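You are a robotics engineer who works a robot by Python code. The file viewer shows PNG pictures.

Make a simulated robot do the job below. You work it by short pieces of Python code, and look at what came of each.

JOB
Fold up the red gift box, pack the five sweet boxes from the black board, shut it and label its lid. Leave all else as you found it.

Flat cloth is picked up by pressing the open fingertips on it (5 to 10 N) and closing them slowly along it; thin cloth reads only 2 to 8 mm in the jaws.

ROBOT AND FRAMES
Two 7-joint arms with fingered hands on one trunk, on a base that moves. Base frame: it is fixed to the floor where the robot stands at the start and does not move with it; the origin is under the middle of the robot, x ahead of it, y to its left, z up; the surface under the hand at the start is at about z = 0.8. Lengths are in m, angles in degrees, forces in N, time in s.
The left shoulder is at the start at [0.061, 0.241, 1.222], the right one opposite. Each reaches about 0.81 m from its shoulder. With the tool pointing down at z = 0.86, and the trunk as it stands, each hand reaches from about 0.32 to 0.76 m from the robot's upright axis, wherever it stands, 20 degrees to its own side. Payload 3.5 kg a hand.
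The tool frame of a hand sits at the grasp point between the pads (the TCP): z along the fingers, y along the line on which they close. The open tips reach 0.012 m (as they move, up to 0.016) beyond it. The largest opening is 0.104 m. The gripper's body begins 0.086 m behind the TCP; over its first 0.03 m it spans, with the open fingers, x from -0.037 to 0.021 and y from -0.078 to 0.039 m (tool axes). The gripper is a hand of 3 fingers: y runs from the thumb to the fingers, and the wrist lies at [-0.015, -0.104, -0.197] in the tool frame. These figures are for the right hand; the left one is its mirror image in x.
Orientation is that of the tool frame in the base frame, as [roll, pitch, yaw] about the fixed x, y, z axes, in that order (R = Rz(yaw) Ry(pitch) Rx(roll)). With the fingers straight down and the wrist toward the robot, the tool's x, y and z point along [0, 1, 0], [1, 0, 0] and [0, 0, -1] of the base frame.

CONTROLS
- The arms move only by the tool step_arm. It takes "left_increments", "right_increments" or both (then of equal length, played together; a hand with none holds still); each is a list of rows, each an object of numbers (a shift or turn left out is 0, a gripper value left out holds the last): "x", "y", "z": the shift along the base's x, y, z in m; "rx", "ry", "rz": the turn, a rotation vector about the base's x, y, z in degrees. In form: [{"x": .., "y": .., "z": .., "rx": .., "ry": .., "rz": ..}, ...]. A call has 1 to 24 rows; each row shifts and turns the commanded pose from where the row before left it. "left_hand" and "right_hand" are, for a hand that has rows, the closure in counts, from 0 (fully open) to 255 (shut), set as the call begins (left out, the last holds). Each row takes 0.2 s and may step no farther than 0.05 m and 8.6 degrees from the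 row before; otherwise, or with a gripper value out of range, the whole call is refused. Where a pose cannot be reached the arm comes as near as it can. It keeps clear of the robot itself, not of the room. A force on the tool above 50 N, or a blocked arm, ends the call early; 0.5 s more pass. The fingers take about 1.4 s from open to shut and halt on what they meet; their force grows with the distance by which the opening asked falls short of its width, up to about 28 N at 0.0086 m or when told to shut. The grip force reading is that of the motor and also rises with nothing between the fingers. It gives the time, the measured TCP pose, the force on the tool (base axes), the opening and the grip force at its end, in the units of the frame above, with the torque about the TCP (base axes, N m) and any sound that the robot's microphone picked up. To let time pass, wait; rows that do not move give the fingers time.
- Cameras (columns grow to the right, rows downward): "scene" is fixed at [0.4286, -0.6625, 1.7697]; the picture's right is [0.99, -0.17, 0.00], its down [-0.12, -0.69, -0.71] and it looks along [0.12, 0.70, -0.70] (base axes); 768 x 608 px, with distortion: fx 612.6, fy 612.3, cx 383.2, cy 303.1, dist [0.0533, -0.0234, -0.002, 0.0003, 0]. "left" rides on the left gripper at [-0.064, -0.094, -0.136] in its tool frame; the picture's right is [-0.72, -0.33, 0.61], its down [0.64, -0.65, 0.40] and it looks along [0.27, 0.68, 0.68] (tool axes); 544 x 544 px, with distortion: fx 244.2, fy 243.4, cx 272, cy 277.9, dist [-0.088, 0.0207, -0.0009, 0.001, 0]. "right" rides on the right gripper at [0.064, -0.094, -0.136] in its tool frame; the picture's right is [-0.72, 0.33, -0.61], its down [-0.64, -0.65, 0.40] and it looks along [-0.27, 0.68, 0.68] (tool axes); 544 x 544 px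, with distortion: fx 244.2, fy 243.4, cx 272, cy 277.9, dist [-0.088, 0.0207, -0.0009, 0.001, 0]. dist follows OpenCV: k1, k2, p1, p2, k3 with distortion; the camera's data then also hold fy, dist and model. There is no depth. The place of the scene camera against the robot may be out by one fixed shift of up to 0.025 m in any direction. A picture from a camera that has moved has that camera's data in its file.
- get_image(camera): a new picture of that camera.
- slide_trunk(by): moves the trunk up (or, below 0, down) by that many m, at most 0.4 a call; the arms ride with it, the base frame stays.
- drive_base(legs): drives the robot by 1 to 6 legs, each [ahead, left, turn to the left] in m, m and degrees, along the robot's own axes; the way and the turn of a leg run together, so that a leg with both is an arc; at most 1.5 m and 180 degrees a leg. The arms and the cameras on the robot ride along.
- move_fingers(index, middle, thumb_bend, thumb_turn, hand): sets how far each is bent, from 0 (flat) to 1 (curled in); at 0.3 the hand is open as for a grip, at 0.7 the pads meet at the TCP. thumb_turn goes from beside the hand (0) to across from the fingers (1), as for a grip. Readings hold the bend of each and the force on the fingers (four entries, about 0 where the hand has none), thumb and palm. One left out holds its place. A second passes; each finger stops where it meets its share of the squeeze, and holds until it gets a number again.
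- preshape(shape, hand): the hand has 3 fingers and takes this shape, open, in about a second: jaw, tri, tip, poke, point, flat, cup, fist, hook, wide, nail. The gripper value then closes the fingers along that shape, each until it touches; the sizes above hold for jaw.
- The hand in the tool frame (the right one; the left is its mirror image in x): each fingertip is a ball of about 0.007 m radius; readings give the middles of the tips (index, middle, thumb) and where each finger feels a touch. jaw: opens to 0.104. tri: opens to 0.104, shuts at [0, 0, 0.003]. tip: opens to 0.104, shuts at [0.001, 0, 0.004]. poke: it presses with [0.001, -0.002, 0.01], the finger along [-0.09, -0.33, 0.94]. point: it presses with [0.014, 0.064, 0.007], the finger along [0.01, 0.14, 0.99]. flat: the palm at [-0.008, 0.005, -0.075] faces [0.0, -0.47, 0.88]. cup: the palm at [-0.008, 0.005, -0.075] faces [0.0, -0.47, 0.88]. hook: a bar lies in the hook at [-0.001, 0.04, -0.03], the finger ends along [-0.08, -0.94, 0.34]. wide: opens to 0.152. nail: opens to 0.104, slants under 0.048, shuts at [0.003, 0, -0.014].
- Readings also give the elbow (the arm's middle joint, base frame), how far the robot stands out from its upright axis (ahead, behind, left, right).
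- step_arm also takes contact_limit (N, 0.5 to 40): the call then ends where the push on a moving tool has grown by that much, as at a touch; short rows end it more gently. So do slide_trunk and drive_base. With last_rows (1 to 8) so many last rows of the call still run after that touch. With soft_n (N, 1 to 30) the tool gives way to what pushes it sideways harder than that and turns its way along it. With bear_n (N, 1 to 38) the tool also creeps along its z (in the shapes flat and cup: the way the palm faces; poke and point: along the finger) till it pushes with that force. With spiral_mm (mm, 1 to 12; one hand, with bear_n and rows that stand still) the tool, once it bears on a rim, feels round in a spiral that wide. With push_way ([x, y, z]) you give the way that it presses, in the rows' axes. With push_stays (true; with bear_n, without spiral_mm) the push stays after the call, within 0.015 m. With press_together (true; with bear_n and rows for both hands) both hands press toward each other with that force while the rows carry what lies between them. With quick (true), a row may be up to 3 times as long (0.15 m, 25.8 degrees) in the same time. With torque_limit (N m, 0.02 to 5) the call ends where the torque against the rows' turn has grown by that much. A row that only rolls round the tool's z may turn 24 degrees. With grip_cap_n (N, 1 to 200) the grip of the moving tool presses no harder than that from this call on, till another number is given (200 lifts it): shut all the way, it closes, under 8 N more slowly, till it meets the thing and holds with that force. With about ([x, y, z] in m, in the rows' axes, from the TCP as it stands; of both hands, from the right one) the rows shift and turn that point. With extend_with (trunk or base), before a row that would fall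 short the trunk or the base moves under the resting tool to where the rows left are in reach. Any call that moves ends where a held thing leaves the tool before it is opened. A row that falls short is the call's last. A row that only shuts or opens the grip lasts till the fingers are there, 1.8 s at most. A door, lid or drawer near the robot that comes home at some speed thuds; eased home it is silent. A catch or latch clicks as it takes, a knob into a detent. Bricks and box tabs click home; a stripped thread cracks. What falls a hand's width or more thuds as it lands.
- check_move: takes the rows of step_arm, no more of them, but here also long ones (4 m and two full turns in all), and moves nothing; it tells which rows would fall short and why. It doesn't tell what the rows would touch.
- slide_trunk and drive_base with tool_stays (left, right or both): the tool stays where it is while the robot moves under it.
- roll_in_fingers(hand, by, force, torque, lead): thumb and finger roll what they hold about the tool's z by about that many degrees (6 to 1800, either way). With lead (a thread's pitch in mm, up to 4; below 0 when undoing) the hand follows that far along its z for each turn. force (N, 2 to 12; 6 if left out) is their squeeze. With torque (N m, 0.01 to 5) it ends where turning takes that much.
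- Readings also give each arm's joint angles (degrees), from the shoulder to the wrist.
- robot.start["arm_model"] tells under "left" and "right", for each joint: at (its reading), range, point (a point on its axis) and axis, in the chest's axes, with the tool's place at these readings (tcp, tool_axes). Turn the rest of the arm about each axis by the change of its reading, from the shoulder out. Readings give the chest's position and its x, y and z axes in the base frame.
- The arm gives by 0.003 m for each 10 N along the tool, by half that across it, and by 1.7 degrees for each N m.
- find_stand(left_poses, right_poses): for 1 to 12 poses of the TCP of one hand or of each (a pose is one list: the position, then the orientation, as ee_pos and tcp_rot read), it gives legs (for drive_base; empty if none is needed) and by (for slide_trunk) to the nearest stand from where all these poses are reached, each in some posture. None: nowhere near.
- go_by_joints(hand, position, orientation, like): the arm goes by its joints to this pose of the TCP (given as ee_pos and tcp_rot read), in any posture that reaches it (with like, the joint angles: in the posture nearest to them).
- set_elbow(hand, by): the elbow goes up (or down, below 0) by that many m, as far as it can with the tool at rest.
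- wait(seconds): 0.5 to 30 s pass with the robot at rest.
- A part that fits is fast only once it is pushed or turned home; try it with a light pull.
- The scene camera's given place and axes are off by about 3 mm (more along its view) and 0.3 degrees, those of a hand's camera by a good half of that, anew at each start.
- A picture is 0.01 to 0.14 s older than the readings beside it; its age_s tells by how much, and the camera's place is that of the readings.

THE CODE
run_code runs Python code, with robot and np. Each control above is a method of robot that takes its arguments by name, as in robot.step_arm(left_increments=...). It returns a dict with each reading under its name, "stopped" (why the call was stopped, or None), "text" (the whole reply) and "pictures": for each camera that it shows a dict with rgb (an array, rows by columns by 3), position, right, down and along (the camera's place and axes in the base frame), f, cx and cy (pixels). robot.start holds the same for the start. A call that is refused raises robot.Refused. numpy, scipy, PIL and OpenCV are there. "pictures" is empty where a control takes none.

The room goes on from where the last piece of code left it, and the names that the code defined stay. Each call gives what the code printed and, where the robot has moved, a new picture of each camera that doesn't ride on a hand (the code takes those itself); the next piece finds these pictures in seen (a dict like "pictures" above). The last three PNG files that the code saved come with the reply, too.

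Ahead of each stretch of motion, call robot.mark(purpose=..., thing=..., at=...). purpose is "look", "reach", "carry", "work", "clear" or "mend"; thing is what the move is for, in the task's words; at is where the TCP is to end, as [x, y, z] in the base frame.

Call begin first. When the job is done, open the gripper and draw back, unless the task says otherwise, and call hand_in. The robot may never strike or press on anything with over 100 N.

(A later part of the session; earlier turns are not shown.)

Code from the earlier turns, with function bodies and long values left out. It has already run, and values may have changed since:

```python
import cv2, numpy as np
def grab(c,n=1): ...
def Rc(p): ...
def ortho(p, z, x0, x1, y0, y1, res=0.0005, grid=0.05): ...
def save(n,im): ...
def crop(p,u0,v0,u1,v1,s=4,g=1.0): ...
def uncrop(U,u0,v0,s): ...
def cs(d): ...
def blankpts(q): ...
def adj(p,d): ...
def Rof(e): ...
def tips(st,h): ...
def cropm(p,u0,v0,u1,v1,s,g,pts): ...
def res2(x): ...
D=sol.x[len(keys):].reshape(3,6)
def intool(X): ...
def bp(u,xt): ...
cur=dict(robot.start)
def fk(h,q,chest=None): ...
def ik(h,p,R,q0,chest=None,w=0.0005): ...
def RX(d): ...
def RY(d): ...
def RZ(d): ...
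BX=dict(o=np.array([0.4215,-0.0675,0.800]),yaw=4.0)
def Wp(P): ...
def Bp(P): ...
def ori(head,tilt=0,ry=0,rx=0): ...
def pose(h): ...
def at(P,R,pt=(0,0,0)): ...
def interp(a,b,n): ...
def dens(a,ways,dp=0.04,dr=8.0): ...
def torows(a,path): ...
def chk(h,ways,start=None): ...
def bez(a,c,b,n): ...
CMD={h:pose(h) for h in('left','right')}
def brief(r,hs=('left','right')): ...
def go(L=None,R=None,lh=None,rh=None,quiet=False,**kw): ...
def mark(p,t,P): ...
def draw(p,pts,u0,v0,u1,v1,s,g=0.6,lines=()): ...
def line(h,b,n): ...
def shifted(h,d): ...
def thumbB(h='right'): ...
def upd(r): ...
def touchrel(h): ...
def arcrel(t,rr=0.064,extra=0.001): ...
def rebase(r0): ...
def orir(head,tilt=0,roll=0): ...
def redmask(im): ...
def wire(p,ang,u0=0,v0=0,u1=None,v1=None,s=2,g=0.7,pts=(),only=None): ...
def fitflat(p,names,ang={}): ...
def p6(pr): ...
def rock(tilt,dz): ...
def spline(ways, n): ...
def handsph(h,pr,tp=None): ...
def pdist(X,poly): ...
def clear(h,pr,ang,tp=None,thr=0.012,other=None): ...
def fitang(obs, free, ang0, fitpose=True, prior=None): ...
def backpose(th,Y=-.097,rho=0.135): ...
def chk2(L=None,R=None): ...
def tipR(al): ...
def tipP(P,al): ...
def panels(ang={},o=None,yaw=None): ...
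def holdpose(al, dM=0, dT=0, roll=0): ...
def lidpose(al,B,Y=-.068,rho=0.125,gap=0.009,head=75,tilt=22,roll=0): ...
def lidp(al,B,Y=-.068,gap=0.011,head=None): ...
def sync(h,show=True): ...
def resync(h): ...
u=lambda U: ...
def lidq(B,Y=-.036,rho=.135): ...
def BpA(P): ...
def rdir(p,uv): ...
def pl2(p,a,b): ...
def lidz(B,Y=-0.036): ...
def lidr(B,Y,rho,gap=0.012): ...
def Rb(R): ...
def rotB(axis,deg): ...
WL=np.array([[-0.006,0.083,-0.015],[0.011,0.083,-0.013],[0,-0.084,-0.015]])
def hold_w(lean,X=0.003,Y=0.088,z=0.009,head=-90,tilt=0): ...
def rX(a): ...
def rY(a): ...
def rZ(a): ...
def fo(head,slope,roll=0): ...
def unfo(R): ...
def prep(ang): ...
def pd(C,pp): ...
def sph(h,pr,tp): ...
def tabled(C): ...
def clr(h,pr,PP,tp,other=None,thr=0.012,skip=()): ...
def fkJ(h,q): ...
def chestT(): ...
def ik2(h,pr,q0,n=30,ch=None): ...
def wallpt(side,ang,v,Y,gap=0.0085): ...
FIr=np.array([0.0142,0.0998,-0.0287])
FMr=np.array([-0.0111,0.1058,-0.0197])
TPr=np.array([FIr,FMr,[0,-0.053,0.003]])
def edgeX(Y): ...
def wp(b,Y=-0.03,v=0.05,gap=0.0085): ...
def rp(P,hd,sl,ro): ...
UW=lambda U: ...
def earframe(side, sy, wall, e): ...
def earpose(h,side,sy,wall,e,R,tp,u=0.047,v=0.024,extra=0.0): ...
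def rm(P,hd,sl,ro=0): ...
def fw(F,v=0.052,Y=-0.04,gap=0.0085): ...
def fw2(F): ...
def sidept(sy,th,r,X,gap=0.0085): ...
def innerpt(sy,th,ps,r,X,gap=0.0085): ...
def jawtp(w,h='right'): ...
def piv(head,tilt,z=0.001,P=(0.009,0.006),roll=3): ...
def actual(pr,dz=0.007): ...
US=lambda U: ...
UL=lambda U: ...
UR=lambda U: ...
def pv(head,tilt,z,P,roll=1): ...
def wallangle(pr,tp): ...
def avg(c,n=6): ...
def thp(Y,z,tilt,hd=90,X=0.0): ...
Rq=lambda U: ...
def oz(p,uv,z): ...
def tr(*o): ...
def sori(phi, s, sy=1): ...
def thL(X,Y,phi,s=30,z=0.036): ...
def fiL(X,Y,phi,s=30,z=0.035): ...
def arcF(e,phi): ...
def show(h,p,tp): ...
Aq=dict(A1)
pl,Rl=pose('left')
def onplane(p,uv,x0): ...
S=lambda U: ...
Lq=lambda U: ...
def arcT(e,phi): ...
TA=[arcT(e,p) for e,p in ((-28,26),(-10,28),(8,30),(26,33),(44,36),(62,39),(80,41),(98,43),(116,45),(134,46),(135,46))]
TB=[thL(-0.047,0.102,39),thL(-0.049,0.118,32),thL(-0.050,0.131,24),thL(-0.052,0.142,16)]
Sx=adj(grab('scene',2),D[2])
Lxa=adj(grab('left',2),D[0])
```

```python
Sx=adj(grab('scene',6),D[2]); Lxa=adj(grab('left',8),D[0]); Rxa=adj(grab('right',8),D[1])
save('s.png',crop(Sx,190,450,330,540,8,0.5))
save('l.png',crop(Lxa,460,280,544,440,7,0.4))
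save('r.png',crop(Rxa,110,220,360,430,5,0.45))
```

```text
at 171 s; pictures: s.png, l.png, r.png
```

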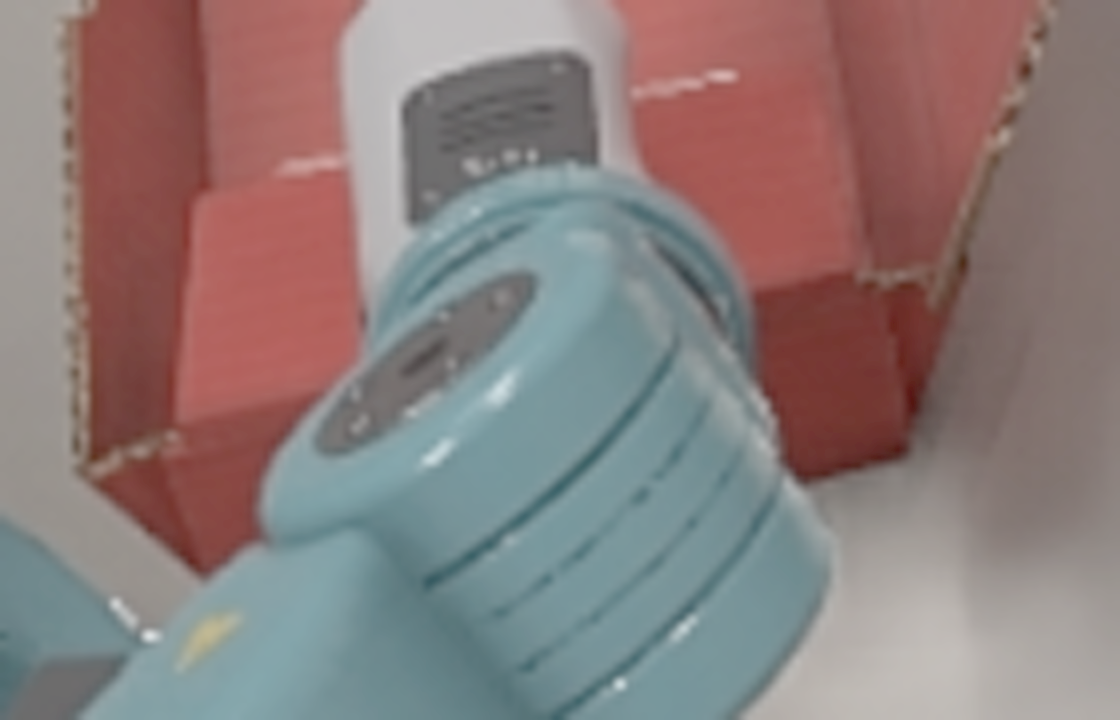

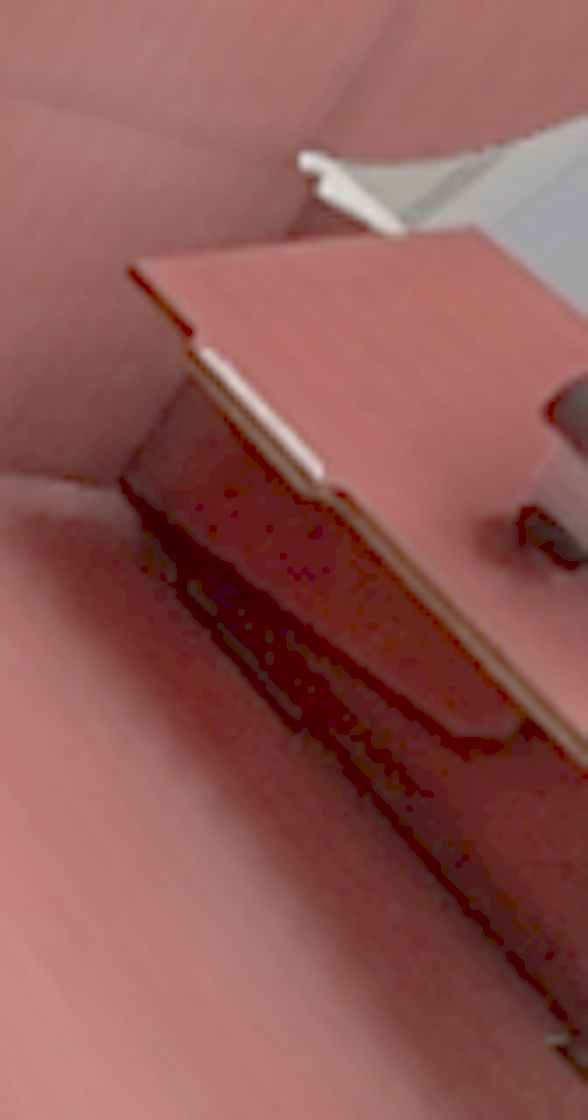

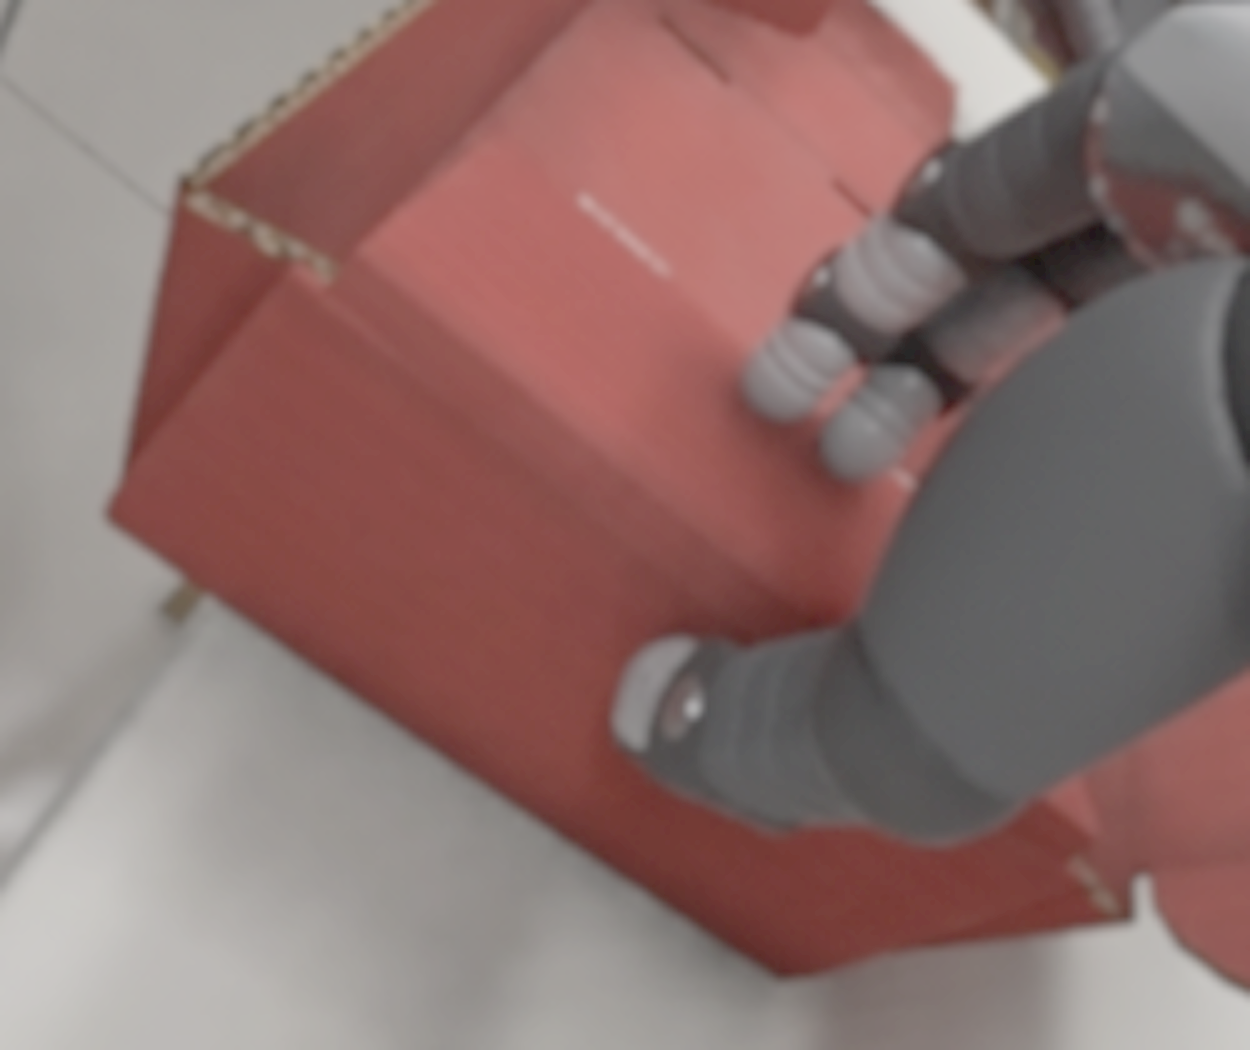

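```python
BX['o']=BX['o']+RZ(BX['yaw'])@np.array([0.0005,-0.002,0])
def arcF(e,phi): return fiL(0.078-0.046*np.sin(np.radians(e)),0.114+0.046*np.cos(np.radians(e)),phi)
FA=[fiL(0.110,0.176,11),fiL(0.109,0.164,6),fiL(0.104,0.155,1)]+[arcF(e,p) for e,p in ((-16,-2),(2,-5),(20,-7),(38,-9),(56,-11),(74,-12),(92,-13),(110,-14),(124,-14),(135,-14),(136,-14))]
FB=[fiL(0.048,0.102,-11,27,0.037),fiL(0.050,0.122,-8,24,0.041),fiL(0.052,0.142,-4,20,0.050)]
Aq.update(F=75)
PP=prep(Aq)
for p in FA[::2]+FB: print(show('left',p,WL),clr('left',p,PP,WL,thr=0.008,skip=('BeL',)))
print(chk2(L=FA+FB))
mark('work','red gift box: back left ear',Bp(FA[-1][0]))
r=go(L=FA+FB)
Sx=adj(grab('scene',4),D[2]); Lxa=adj(grab('left',4),D[0])
Aq.update(BeL=78)
save('s.png',wire(Sx,Aq,140,290,360,540,4,0.7))
save('l.png',wire(Lxa,Aq,0,0,544,544,2,0.6))
brief(cur,['right'])
```

```text
[[0.111, 0.173, 0.043], [0.109, 0.179, 0.027], [-0.054, 0.144, 0.038]] {'idx-BeL': 8}
[[0.104, 0.152, 0.043], [0.104, 0.158, 0.027], [-0.063, 0.152, 0.038]] {'idx-BeL': -1, 'mid-BeL': 4}
[[0.076, 0.157, 0.043], [0.077, 0.163, 0.027], [-0.09, 0.174, 0.038]] {'idx-BeL': 0, 'mid-BeL': -3}
[[0.049, 0.147, 0.043], [0.05, 0.154, 0.027], [-0.115, 0.176, 0.038]] {}
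[[0.033, 0.123, 0.043], [0.034, 0.13, 0.027], [-0.13, 0.161, 0.038]] {}
[[0.034, 0.095, 0.043], [0.036, 0.102, 0.027], [-0.127, 0.138, 0.038]] {}
[[0.045, 0.078, 0.043], [0.046, 0.085, 0.027], [-0.117, 0.122, 0.038]] {}
[[0.047, 0.099, 0.045], [0.049, 0.105, 0.029], [-0.116, 0.134, 0.04]] {}
[[0.05, 0.119, 0.049], [0.05, 0.125, 0.033], [-0.115, 0.145, 0.044]] {}
[[0.052, 0.14, 0.058], [0.052, 0.144, 0.042], [-0.115, 0.154, 0.053]] {}
every row is in reach
left fingertips at the last pose, as now bent (base frame): [[0.35, 0.106, 0.859], [0.35, 0.11, 0.842], [0.183, 0.108, 0.853]]
left joints allow a turn about the tool's z of: [360.0, -200.0]
L B [-0.0316  0.1337  0.0489] rot [179.8, 70.0, 89.8] F [0.3, -0.3, -0.4] w 0.1512 gf 0.0 ff [0.1, 0.1, 0.0, 0.0, 0.0, 0.1] q [ 30  48 -74 106  23   4  91]
   tipsB [[0.052, 0.1385, 0.0598], [0.0526, 0.1454, 0.0432], [-0.1153, 0.1542, 0.0537]] bend [0.14, 0.16, 0.0, 1.0] cmd-meas [-0.0002  0.0001 -0.0013]
left joints allow a turn about the tool's z of: [360.0, -200.0]
R B [-0.0002 -0.1015  0.0666] rot [167.6, 0.2, -175.3] F [-1.0, -0.6, 5.7] w 0.0395 gf 0.1 ff [0.1, 6.2, 0.1, 0.0, 0.4, 0.1] q [ 26  69 -45 114 -74  47 114]
   tipsB [[-0.0059, -0.0743, 0.069], [0.01, -0.0741, 0.0685], [0.0003, -0.1278, 0.0575]] bend [0.54, 0.54, 0.54, 1.0] cmd-meas [-0.0003 -0.001  -0.0039]
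at 175 s; pictures: scene, s.png, l.png
```

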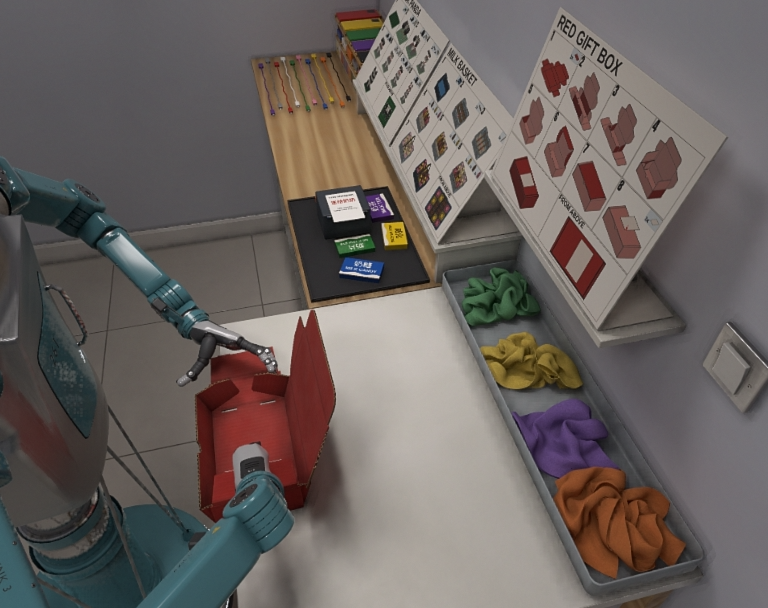

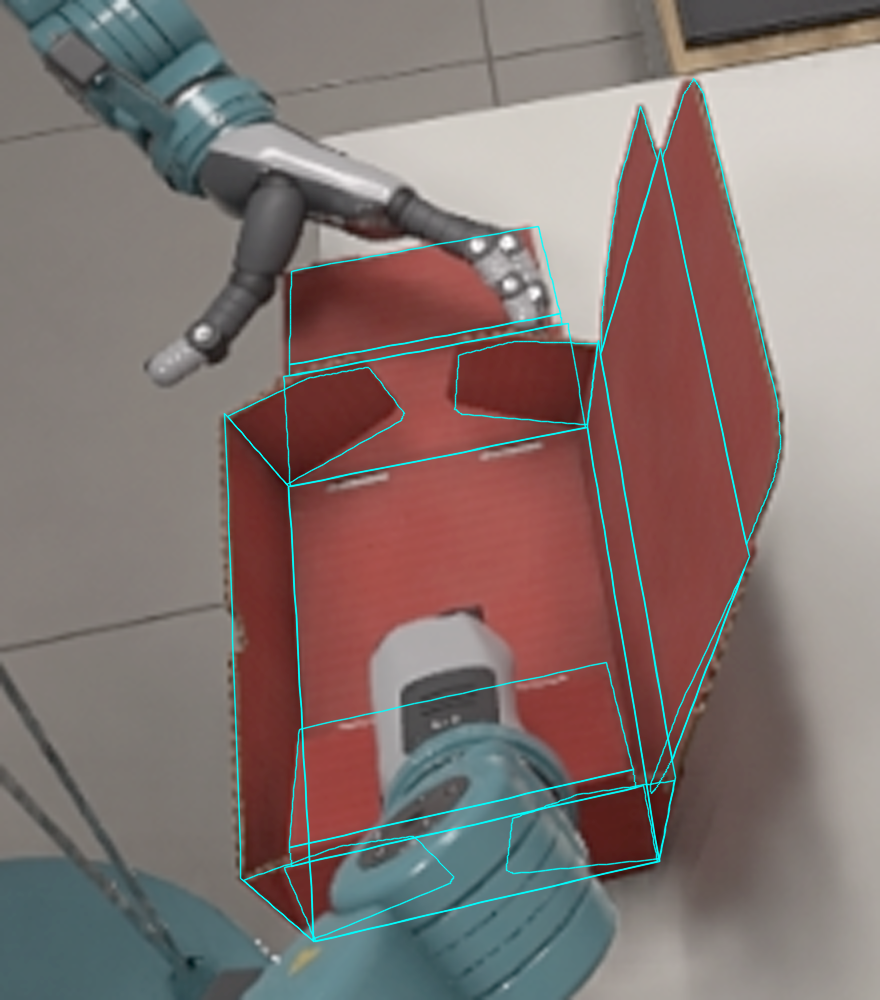

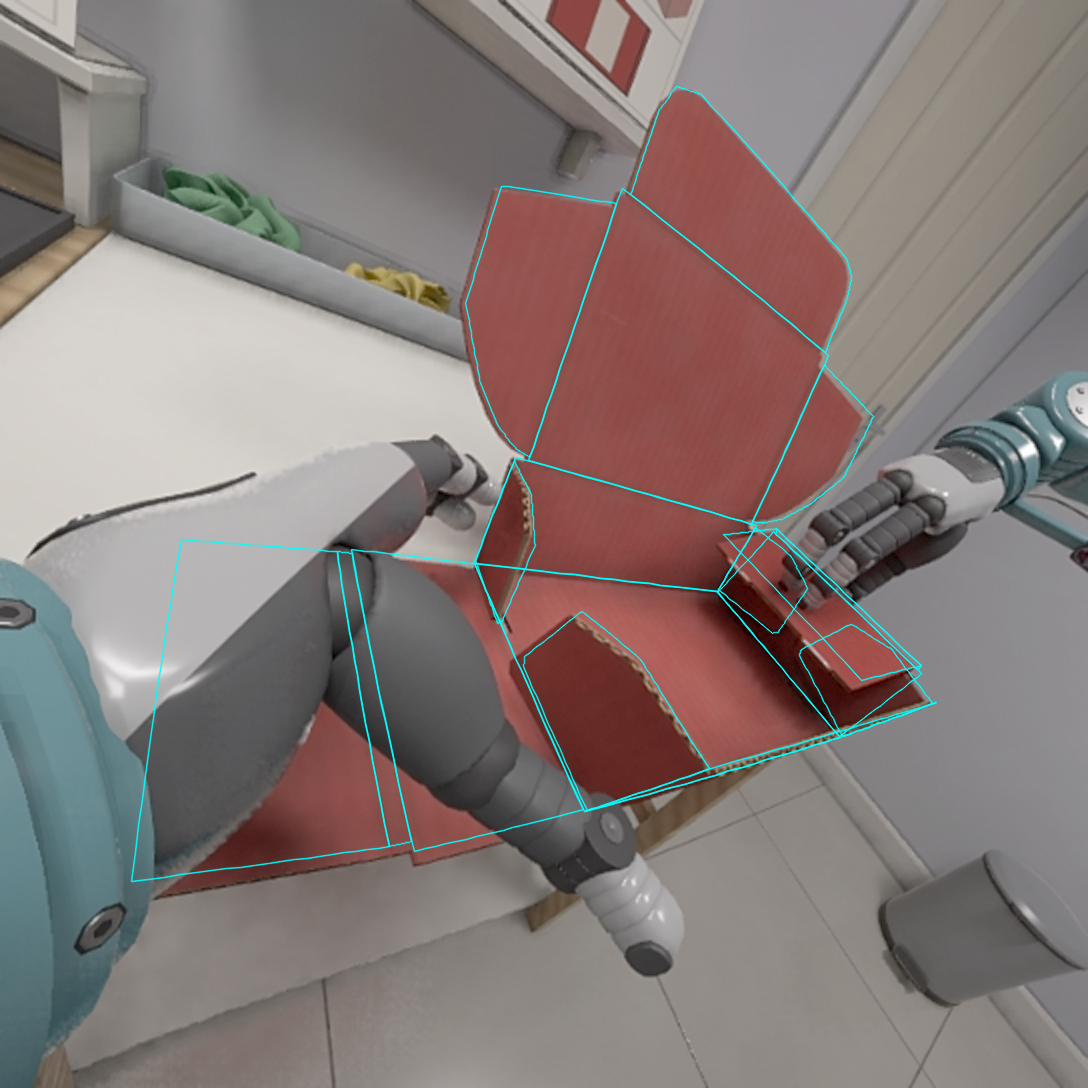

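```python
def sori2(phi,s,ro,sy=1):
    R=sori(phi,s,sy); a=np.radians(ro)
    # roll about tool z so that the finger side rises by ro
    for sg in (1,-1):
        Rr=R@RZ(sg*ro)
        if Rr[2,1]*np.sign(ro)>=0: return Rr
tpl=jawtp(0.096,'left'); print(tpl)
midp=(tpl[1]+tpl[2])/2
def earp(X,Y,z,s=6,ro=5.5,phi=0): return at(np.array([X,Y,z]),sori2(phi,s,ro),midp)
e1=earp(-0.015,0.150,0.080,13,3,-2); e2=earp(-0.005,0.125,0.094,7); e3=earp(-0.005,0.104,0.090); e4=earp(-0.005,0.104,0.083)
Ls=dens(CMD['left'],[e1,e2,e3,e4],0.016,6)
for p in Ls: print(show('left',p,tpl))
print(chk2(L=Ls))
mark('reach','red gift box: left ears',Bp(e4[0]))
r=go(L=Ls,lh=94)
print(cur['left_fingertips'])
Sx=adj(grab('scene',4),D[2]); Lxa=adj(grab('left',4),D[0])
save('s.png',crop(Sx,170,330,310,440,7,0.6))
save('l.png',crop(Lxa,140,180,400,440,4,0.6))
```

```text
[[-0.006   0.055   0.004 ]
 [ 0.011   0.055   0.004 ]
 [ 0.     -0.0558  0.003 ]]
[[0.028, 0.131, 0.066], [0.029, 0.136, 0.05], [-0.082, 0.141, 0.059]]
[[0.034, 0.138, 0.08], [0.035, 0.142, 0.064], [-0.076, 0.146, 0.071]]
[[0.04, 0.144, 0.094], [0.041, 0.148, 0.077], [-0.071, 0.152, 0.083]]
[[0.044, 0.133, 0.102], [0.046, 0.136, 0.086], [-0.066, 0.139, 0.088]]
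[[0.049, 0.122, 0.111], [0.051, 0.125, 0.094], [-0.061, 0.125, 0.094]]
[[0.049, 0.112, 0.109], [0.051, 0.114, 0.092], [-0.061, 0.115, 0.092]]
[[0.049, 0.102, 0.107], [0.051, 0.104, 0.09], [-0.061, 0.104, 0.09]]
[[0.049, 0.102, 0.1], [0.051, 0.104, 0.083], [-0.061, 0.104, 0.083]]
every row is in reach
left fingertips at the last pose, as now bent (base frame): [[0.376, 0.087, 0.905], [0.377, 0.089, 0.888], [0.211, 0.079, 0.883]]
left joints allow a turn about the tool's z of: [360.0, -210.0]
L B [-0.0069  0.107   0.0909] rot [138.8, 81.9, 52.5] F [-0.2, 0.2, 0.7] w 0.0935 gf 0.2 ff [0.0, 0.1, 0.1, 0.0, 0.0, 0.1] q [ 25  40 -67 101  23  15  92]
   tipsB [[0.0467, 0.1012, 0.1012], [0.0484, 0.1036, 0.0848], [-0.0628, 0.1055, 0.0857]] bend [0.33, 0.33, 0.35, 0.98] cmd-meas [ 0.0018  0.     -0.0021]
[[-0.0058, 0.0544, 0.0047], [0.0108, 0.0545, 0.004], [-0.0002, -0.0561, 0.0021]]
at 177 s; pictures: scene, s.png, l.png
```

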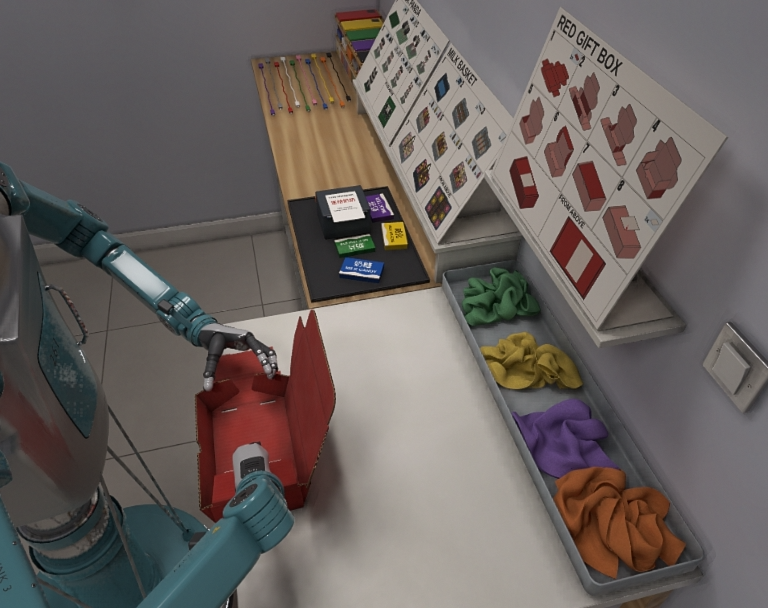

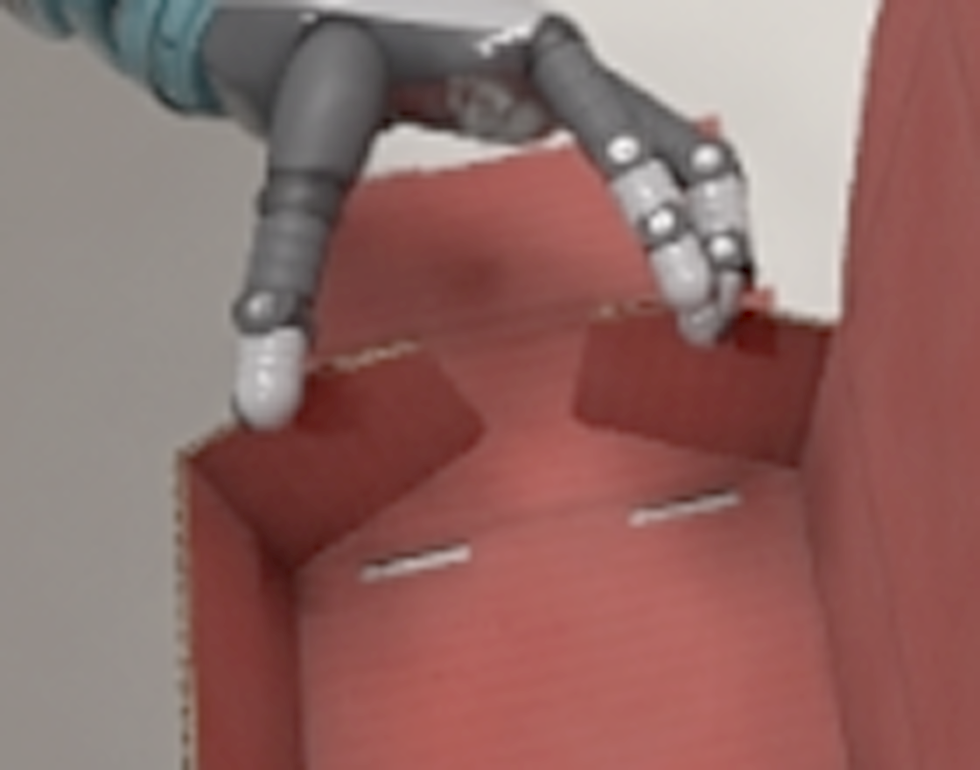

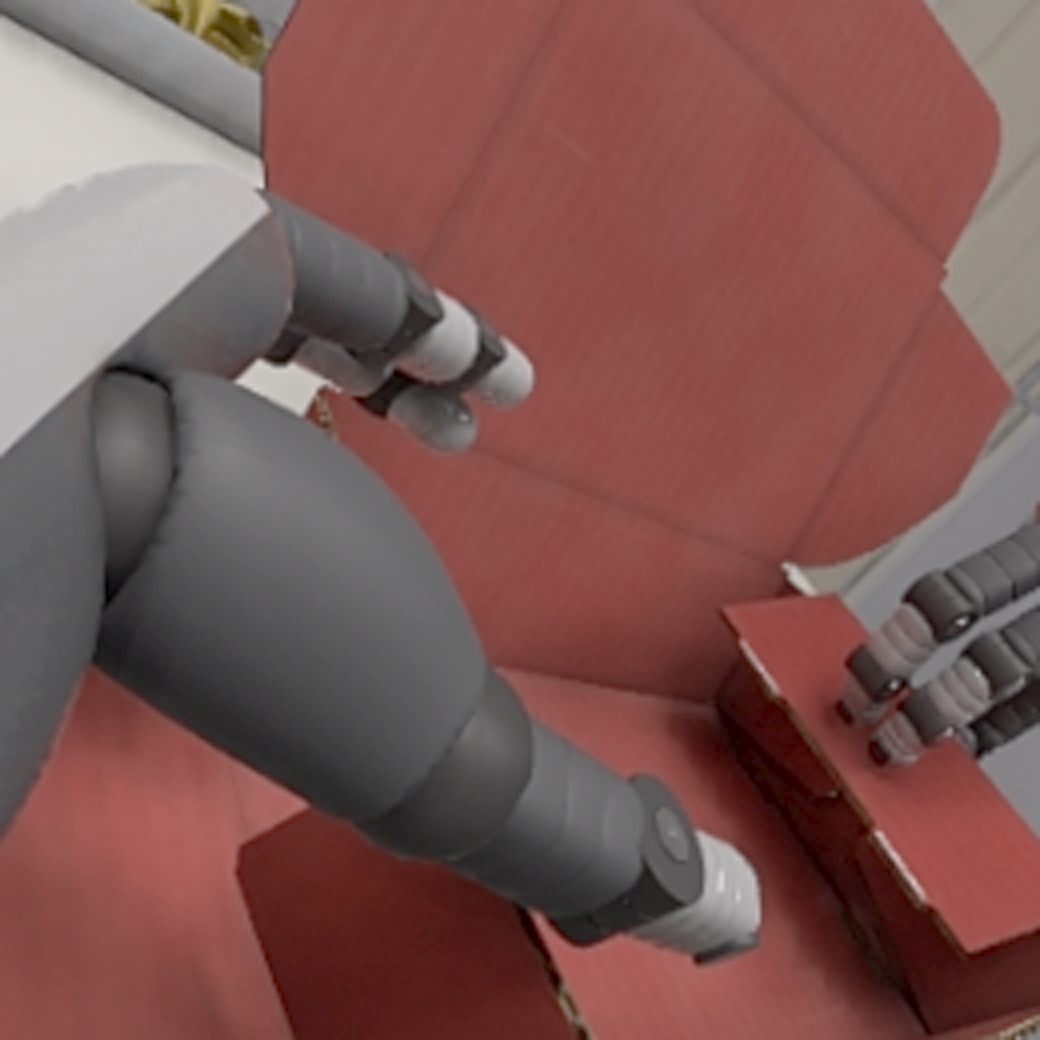

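```python
e5=earp(-0.004,0.104,0.0725)
mark('work','red gift box: front and back walls',Bp(e5[0]))
r=go(L=interp(CMD['left'],e5,4))
brief(cur,['right']); print(cur['left_fingertips'],cur['left_touch'])
Sx=adj(grab('scene',4),D[2]); Lxa=adj(grab('left',4),D[0])
save('s.png',wire(Sx,Aq,140,290,360,540,4,0.7))
save('l.png',wire(Lxa,Aq,140,180,460,500,3,0.6))
```

```text
left joints allow a turn about the tool's z of: [360.0, -210.0]
L B [-0.0069  0.1066  0.0809] rot [138.8, 81.9, 52.5] F [-0.6, -0.3, 0.1] w 0.0935 gf 0.1 ff [0.1, 0.0, 0.0, 0.0, 0.0, 0.0] q [ 25  39 -68  99  23  17  92]
   tipsB [[0.0467, 0.1008, 0.0912], [0.0483, 0.1032, 0.0748], [-0.0628, 0.1051, 0.0757]] bend [0.33, 0.33, 0.35, 0.98] cmd-meas [ 0.0028  0.0005 -0.0026]
left joints allow a turn about the tool's z of: [360.0, -210.0]
R B [-1.000e-04 -1.014e-01  6.640e-02] rot [167.6, 0.2, -175.5] F [-0.3, 0.8, 5.6] w 0.039 gf 0.0 ff [0.0, 5.9, 0.0, 0.1, 0.8, 0.0] q [ 26  69 -45 114 -74  47 114]
   tipsB [[-0.0057, -0.0742, 0.0688], [0.0102, -0.0741, 0.0683], [0.0003, -0.1277, 0.0573]] bend [0.54, 0.55, 0.55, 1.0] cmd-meas [-0.0004 -0.0011 -0.0037]
Traceback (most recent call last):
  File "code137", line 5, in <module>
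    brief(cur,['right']); print(cur['left_fingertips'],cur['left_touch'])
                                                       ~~~^^^^^^^^^^^^^^
KeyError: 'left_touch'
at 179 s; pictures: scene
```

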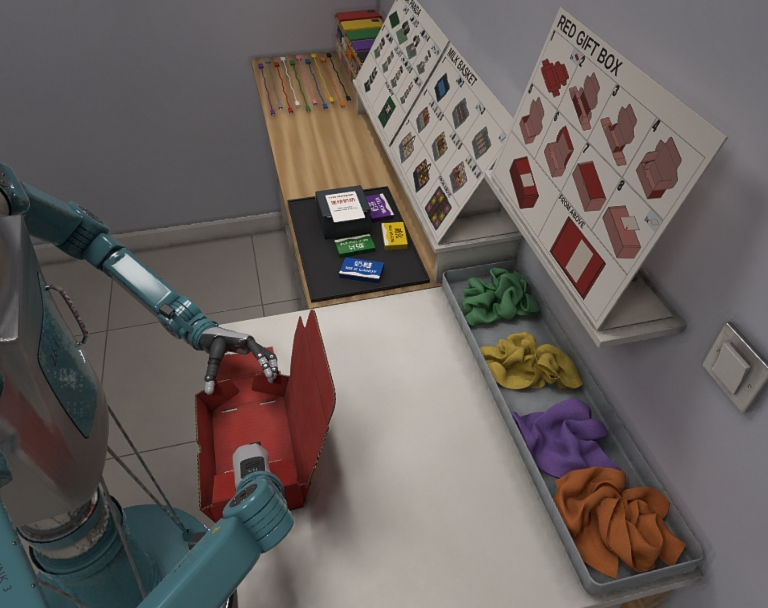

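```python
e6=earp(-0.003,0.104,0.066)
r=go(L=interp(CMD['left'],e6,3))
brief(cur,['right']); print(cur['left_fingertips'],cur.get('left_touch'))
Sx=adj(grab('scene',4),D[2]); Lxa=adj(grab('left',4),D[0])
save('s.png',wire(Sx,Aq,140,290,360,540,4,0.7))
save('l.png',wire(Lxa,Aq,140,180,460,500,3,0.6))
```

```text
left joints allow a turn about the tool's z of: [360.0, -210.0]
L B [-0.0037  0.1079  0.0767] rot [135.9, 81.7, 49.6] F [-0.6, 0.8, 4.6] w 0.0937 gf 0.0 ff [0.0, 2.3, 0.0, 0.0, 2.8, 0.0] q [ 26  38 -68  97  22  19  92]
   tipsB [[0.0498, 0.102, 0.0874], [0.0517, 0.1044, 0.0714], [-0.0597, 0.1053, 0.0725]] bend [0.33, 0.33, 0.34, 0.97] cmd-meas [ 0.0007 -0.0009 -0.0049]
left joints allow a turn about the tool's z of: [360.0, -210.0]
R B [ 0.0016 -0.1013  0.0646] rot [167.6, 0.2, -175.5] F [0.3, 0.3, 2.5] w 0.041 gf 0.1 ff [0.2, 3.9, 0.1, 0.0, 0.9, 0.0] q [ 26  69 -45 114 -74  47 114]
   tipsB [[-0.004, -0.0741, 0.067], [0.0122, -0.0743, 0.0682], [0.0021, -0.1282, 0.057]] bend [0.54, 0.55, 0.53, 1.0] cmd-meas [-0.0021 -0.0013 -0.0019]
[[-0.0058, 0.0544, 0.0047], [0.0105, 0.0547, 0.004], [-0.0018, -0.0561, 0.003]] [None, [0.0158, 0.061, -0.0121], [0.0049, -0.0509, -0.0164]]
at 180 s; pictures: scene, s.png, l.png
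```

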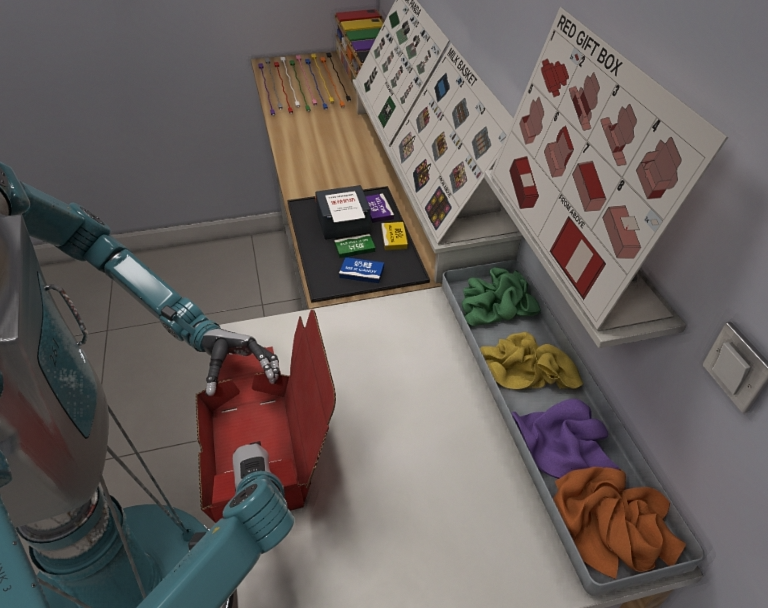

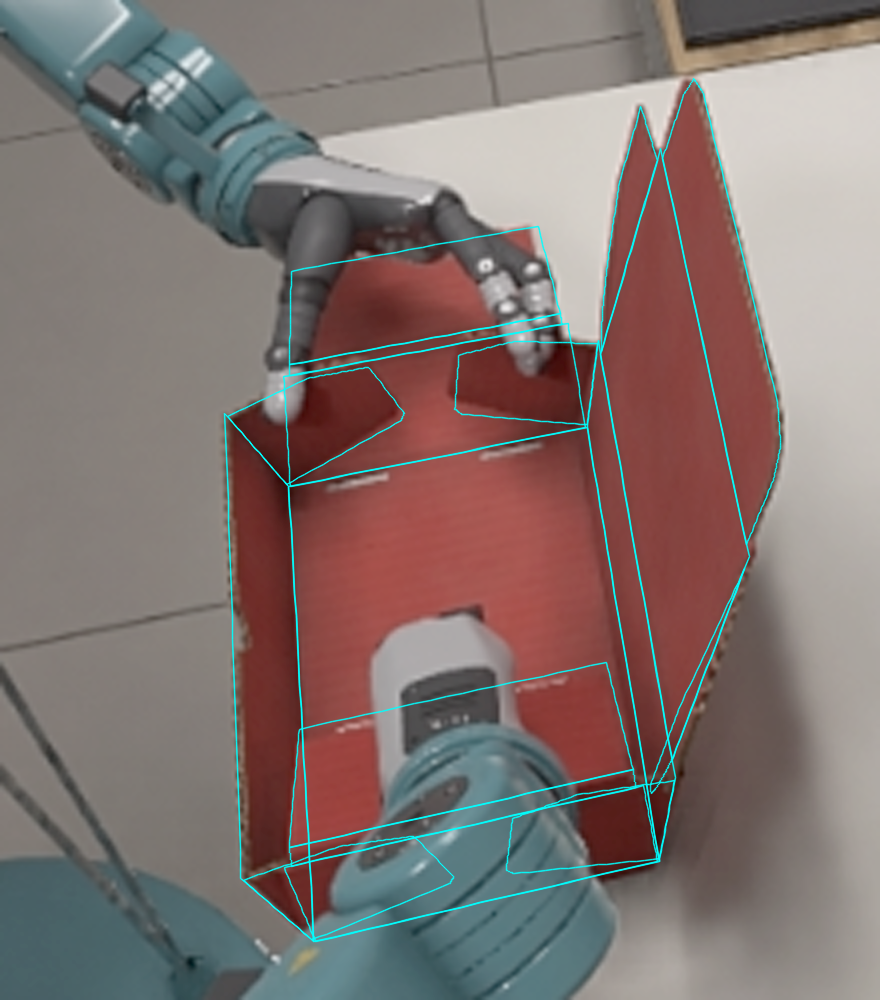

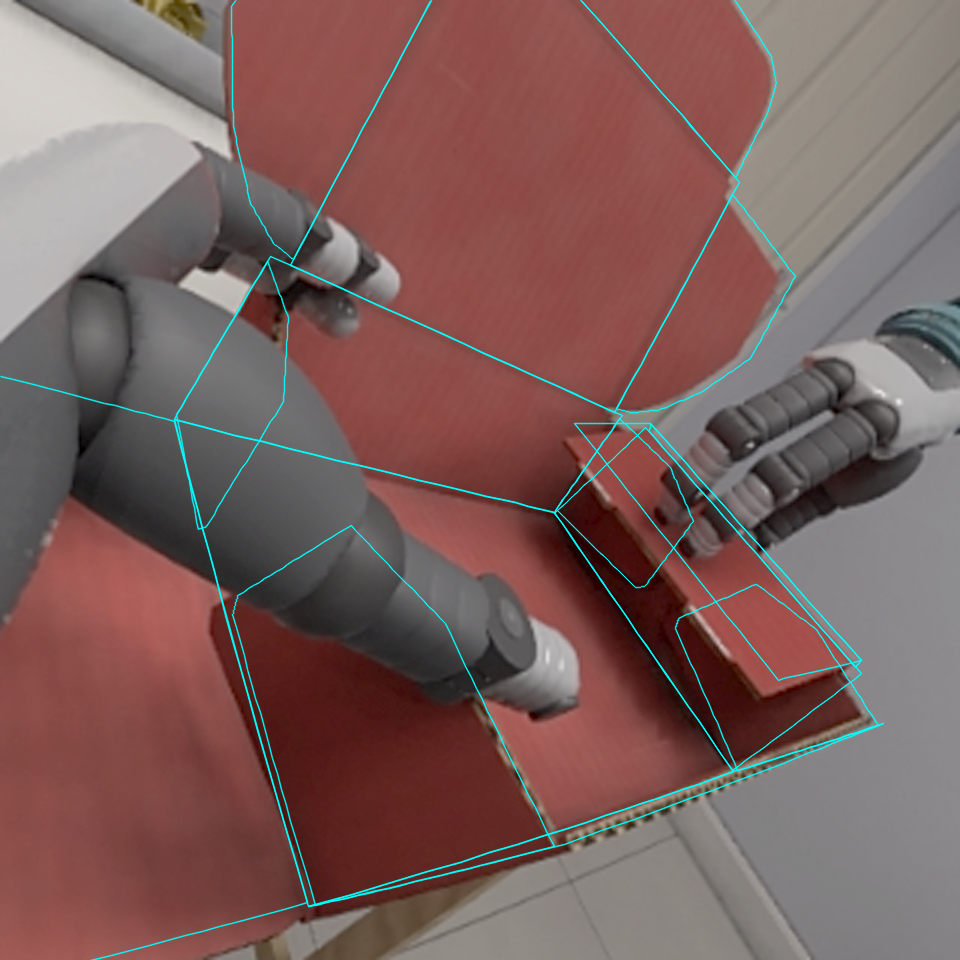

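```python
e7=earp(-0.002,0.104,0.0635); e8=earp(-0.001,0.104,0.0615)
r=go(L=[e7],quiet=True)
r=go(L=interp(e7,e8,2)+[e8],lh=137,grip_cap_n=6)
brief(cur,['right']); print(cur['left_fingertips'],cur.get('left_touch'))
Sx=adj(grab('scene',4),D[2]); Lxa=adj(grab('left',4),D[0])
Au=dict(Aq); Au.update(F=88,B=88,iR=112)
save('s.png',wire(Sx,Au,140,290,360,540,4,0.7))
save('l.png',wire(Lxa,Au,140,180,460,500,3,0.6))
```

```text
left joints allow a turn about the tool's z of: [100.0, -210.0]
L B [-0.0014  0.1077  0.0729] rot [132.6, 81.3, 46.3] F [2.6, 0.3, 7.6] w 0.0713 gf 5.5 ff [0.1, 6.5, 0.0, 0.0, 1.9, 0.0] q [ 26  38 -69  95  22  20  92]
   tipsB [[0.0387, 0.1025, 0.083], [0.0488, 0.1059, 0.0707], [-0.0417, 0.1052, 0.0699]] bend [0.44, 0.38, 0.44, 0.98] cmd-meas [ 0.0004 -0.0008 -0.0056]
left joints allow a turn about the tool's z of: [100.0, -210.0]
R B [ 0.0016 -0.1014  0.0647] rot [167.6, 0.3, -175.4] F [-0.8, -0.7, 5.3] w 0.0395 gf 0.0 ff [0.1, 5.4, 0.1, 0.0, 1.0, 0.1] q [ 26  69 -45 114 -74  47 114]
   tipsB [[-0.0046, -0.0743, 0.067], [0.0119, -0.0741, 0.067], [0.0021, -0.1281, 0.0555]] bend [0.54, 0.55, 0.54, 1.0] cmd-meas [-0.0021 -0.0012 -0.002 ]
[[-0.006, 0.0411, 0.0042], [0.0076, 0.0497, 0.0021], [-0.0018, -0.0403, 0.0028]] [None, [0.0137, 0.0569, -0.0121], [0.0057, -0.0462, -0.0148]]
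at 182 s; pictures: scene, s.png, l.png
```

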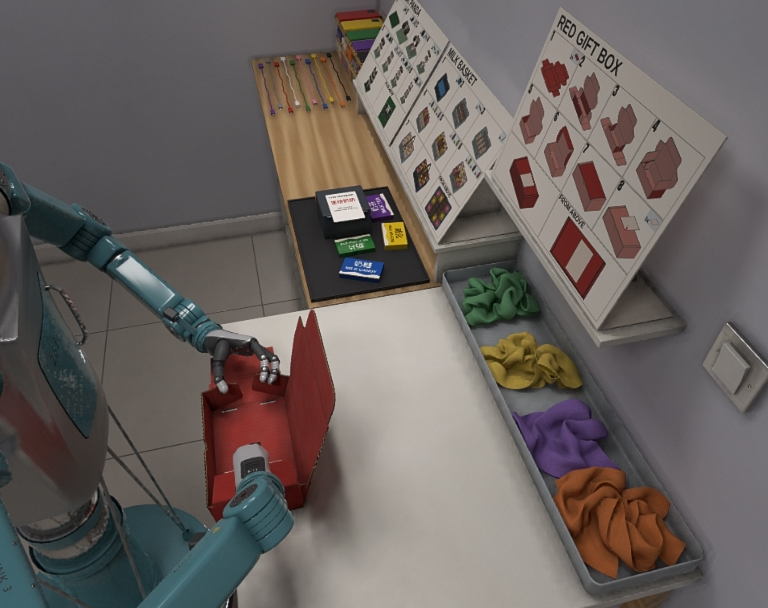

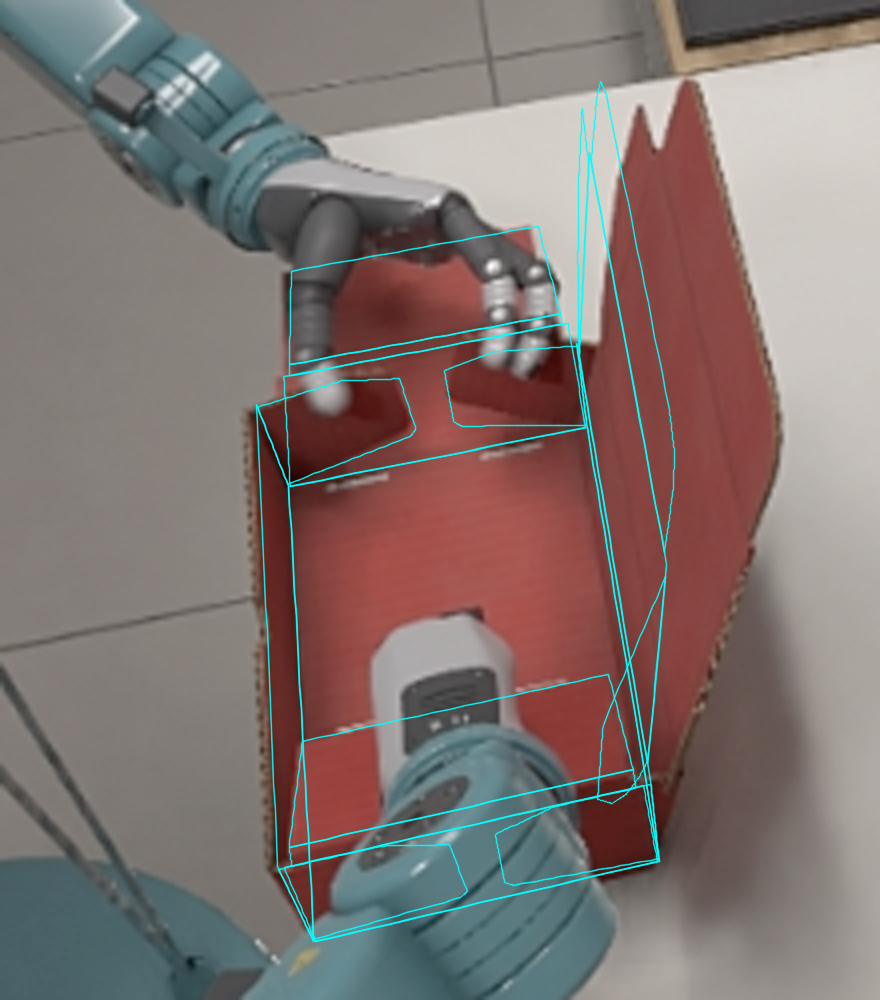

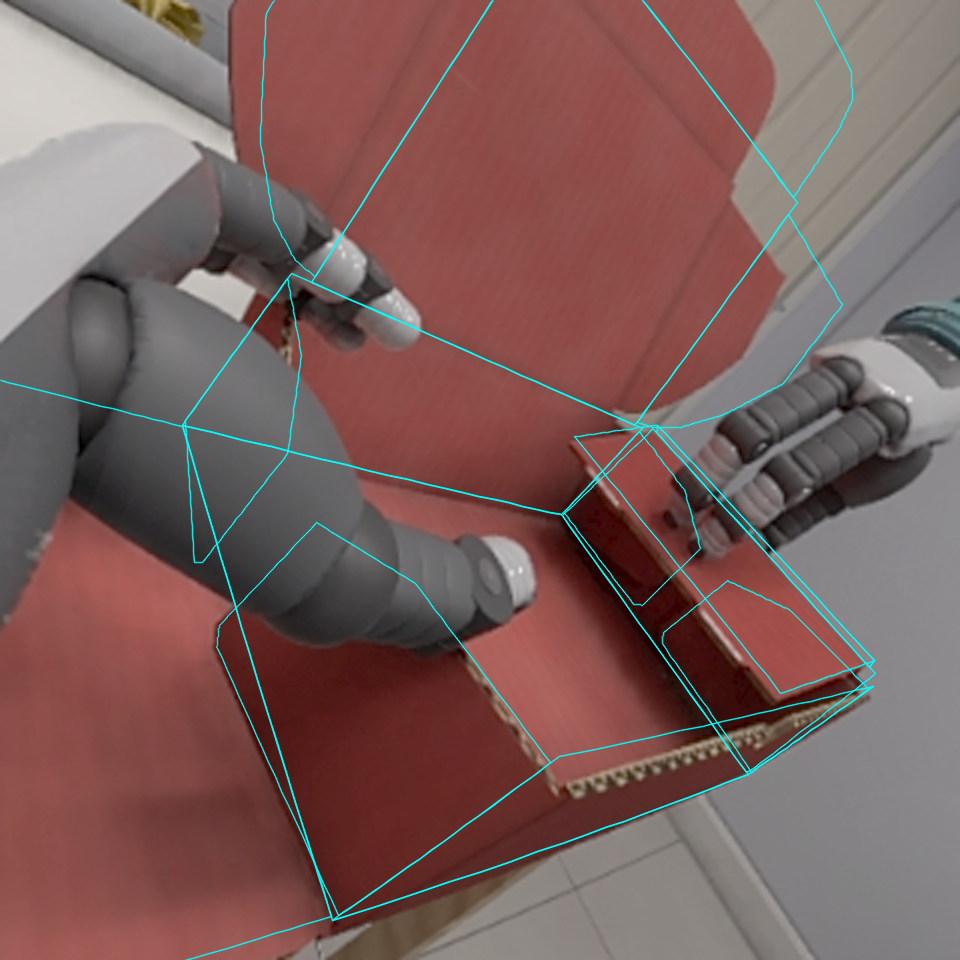

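```python
r0=CMD['right']; ru=(r0[0]+np.array([0,0,0.012]),r0[1])
mark('mend','red gift box: right inner wall',Bp(ru[0]))
r=go(R=interp(r0,ru,3))
brief(cur,['left']); print(cur['left_fingertips'],cur.get('left_touch'))
Sx=adj(grab('scene',4),D[2]); Lxa=adj(grab('left',4),D[0])
Au.update(iR=100)
save('s.png',wire(Sx,Au,140,290,360,540,4,0.7))
save('l.png',wire(Lxa,Au,140,180,460,500,3,0.6))
```

```text
right joints allow a turn about the tool's z of: [20.0, -250.0]
R B [-0.0003 -0.1039  0.0749] rot [167.9, 0.2, -175.4] F [1.5, -1.2, -0.1] w 0.0353 gf 0.1 ff [0.1, 0.7, 0.0, 0.0, 1.1, 0.1] q [ 27  70 -45 116 -74  48 116]
   tipsB [[-0.0065, -0.0768, 0.077], [0.01, -0.0766, 0.0771], [0.0004, -0.1308, 0.0657]] bend [0.54, 0.55, 0.58, 1.0] cmd-meas [-0.0004  0.0014 -0.0002]
right joints allow a turn about the tool's z of: [20.0, -250.0]
L B [-0.0016  0.108   0.073 ] rot [133.7, 81.5, 47.6] F [0.1, 0.9, 8.7] w 0.0697 gf 0.1 ff [0.0, 5.9, 0.0, 0.0, 3.0, 0.0] q [ 26  38 -69  96  22  20  92]
   tipsB [[0.0386, 0.103, 0.0829], [0.0421, 0.1058, 0.069], [-0.0419, 0.1054, 0.0702]] bend [0.44, 0.43, 0.44, 0.98] cmd-meas [ 0.0006 -0.0011 -0.0057]
[[-0.006, 0.0411, 0.0042], [0.0084, 0.0431, 0.0028], [-0.0018, -0.0403, 0.0028]] [None, [0.0132, 0.0536, -0.0111], [0.0054, -0.0441, -0.0109]]
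at 183 s; pictures: scene, s.png, l.png
```

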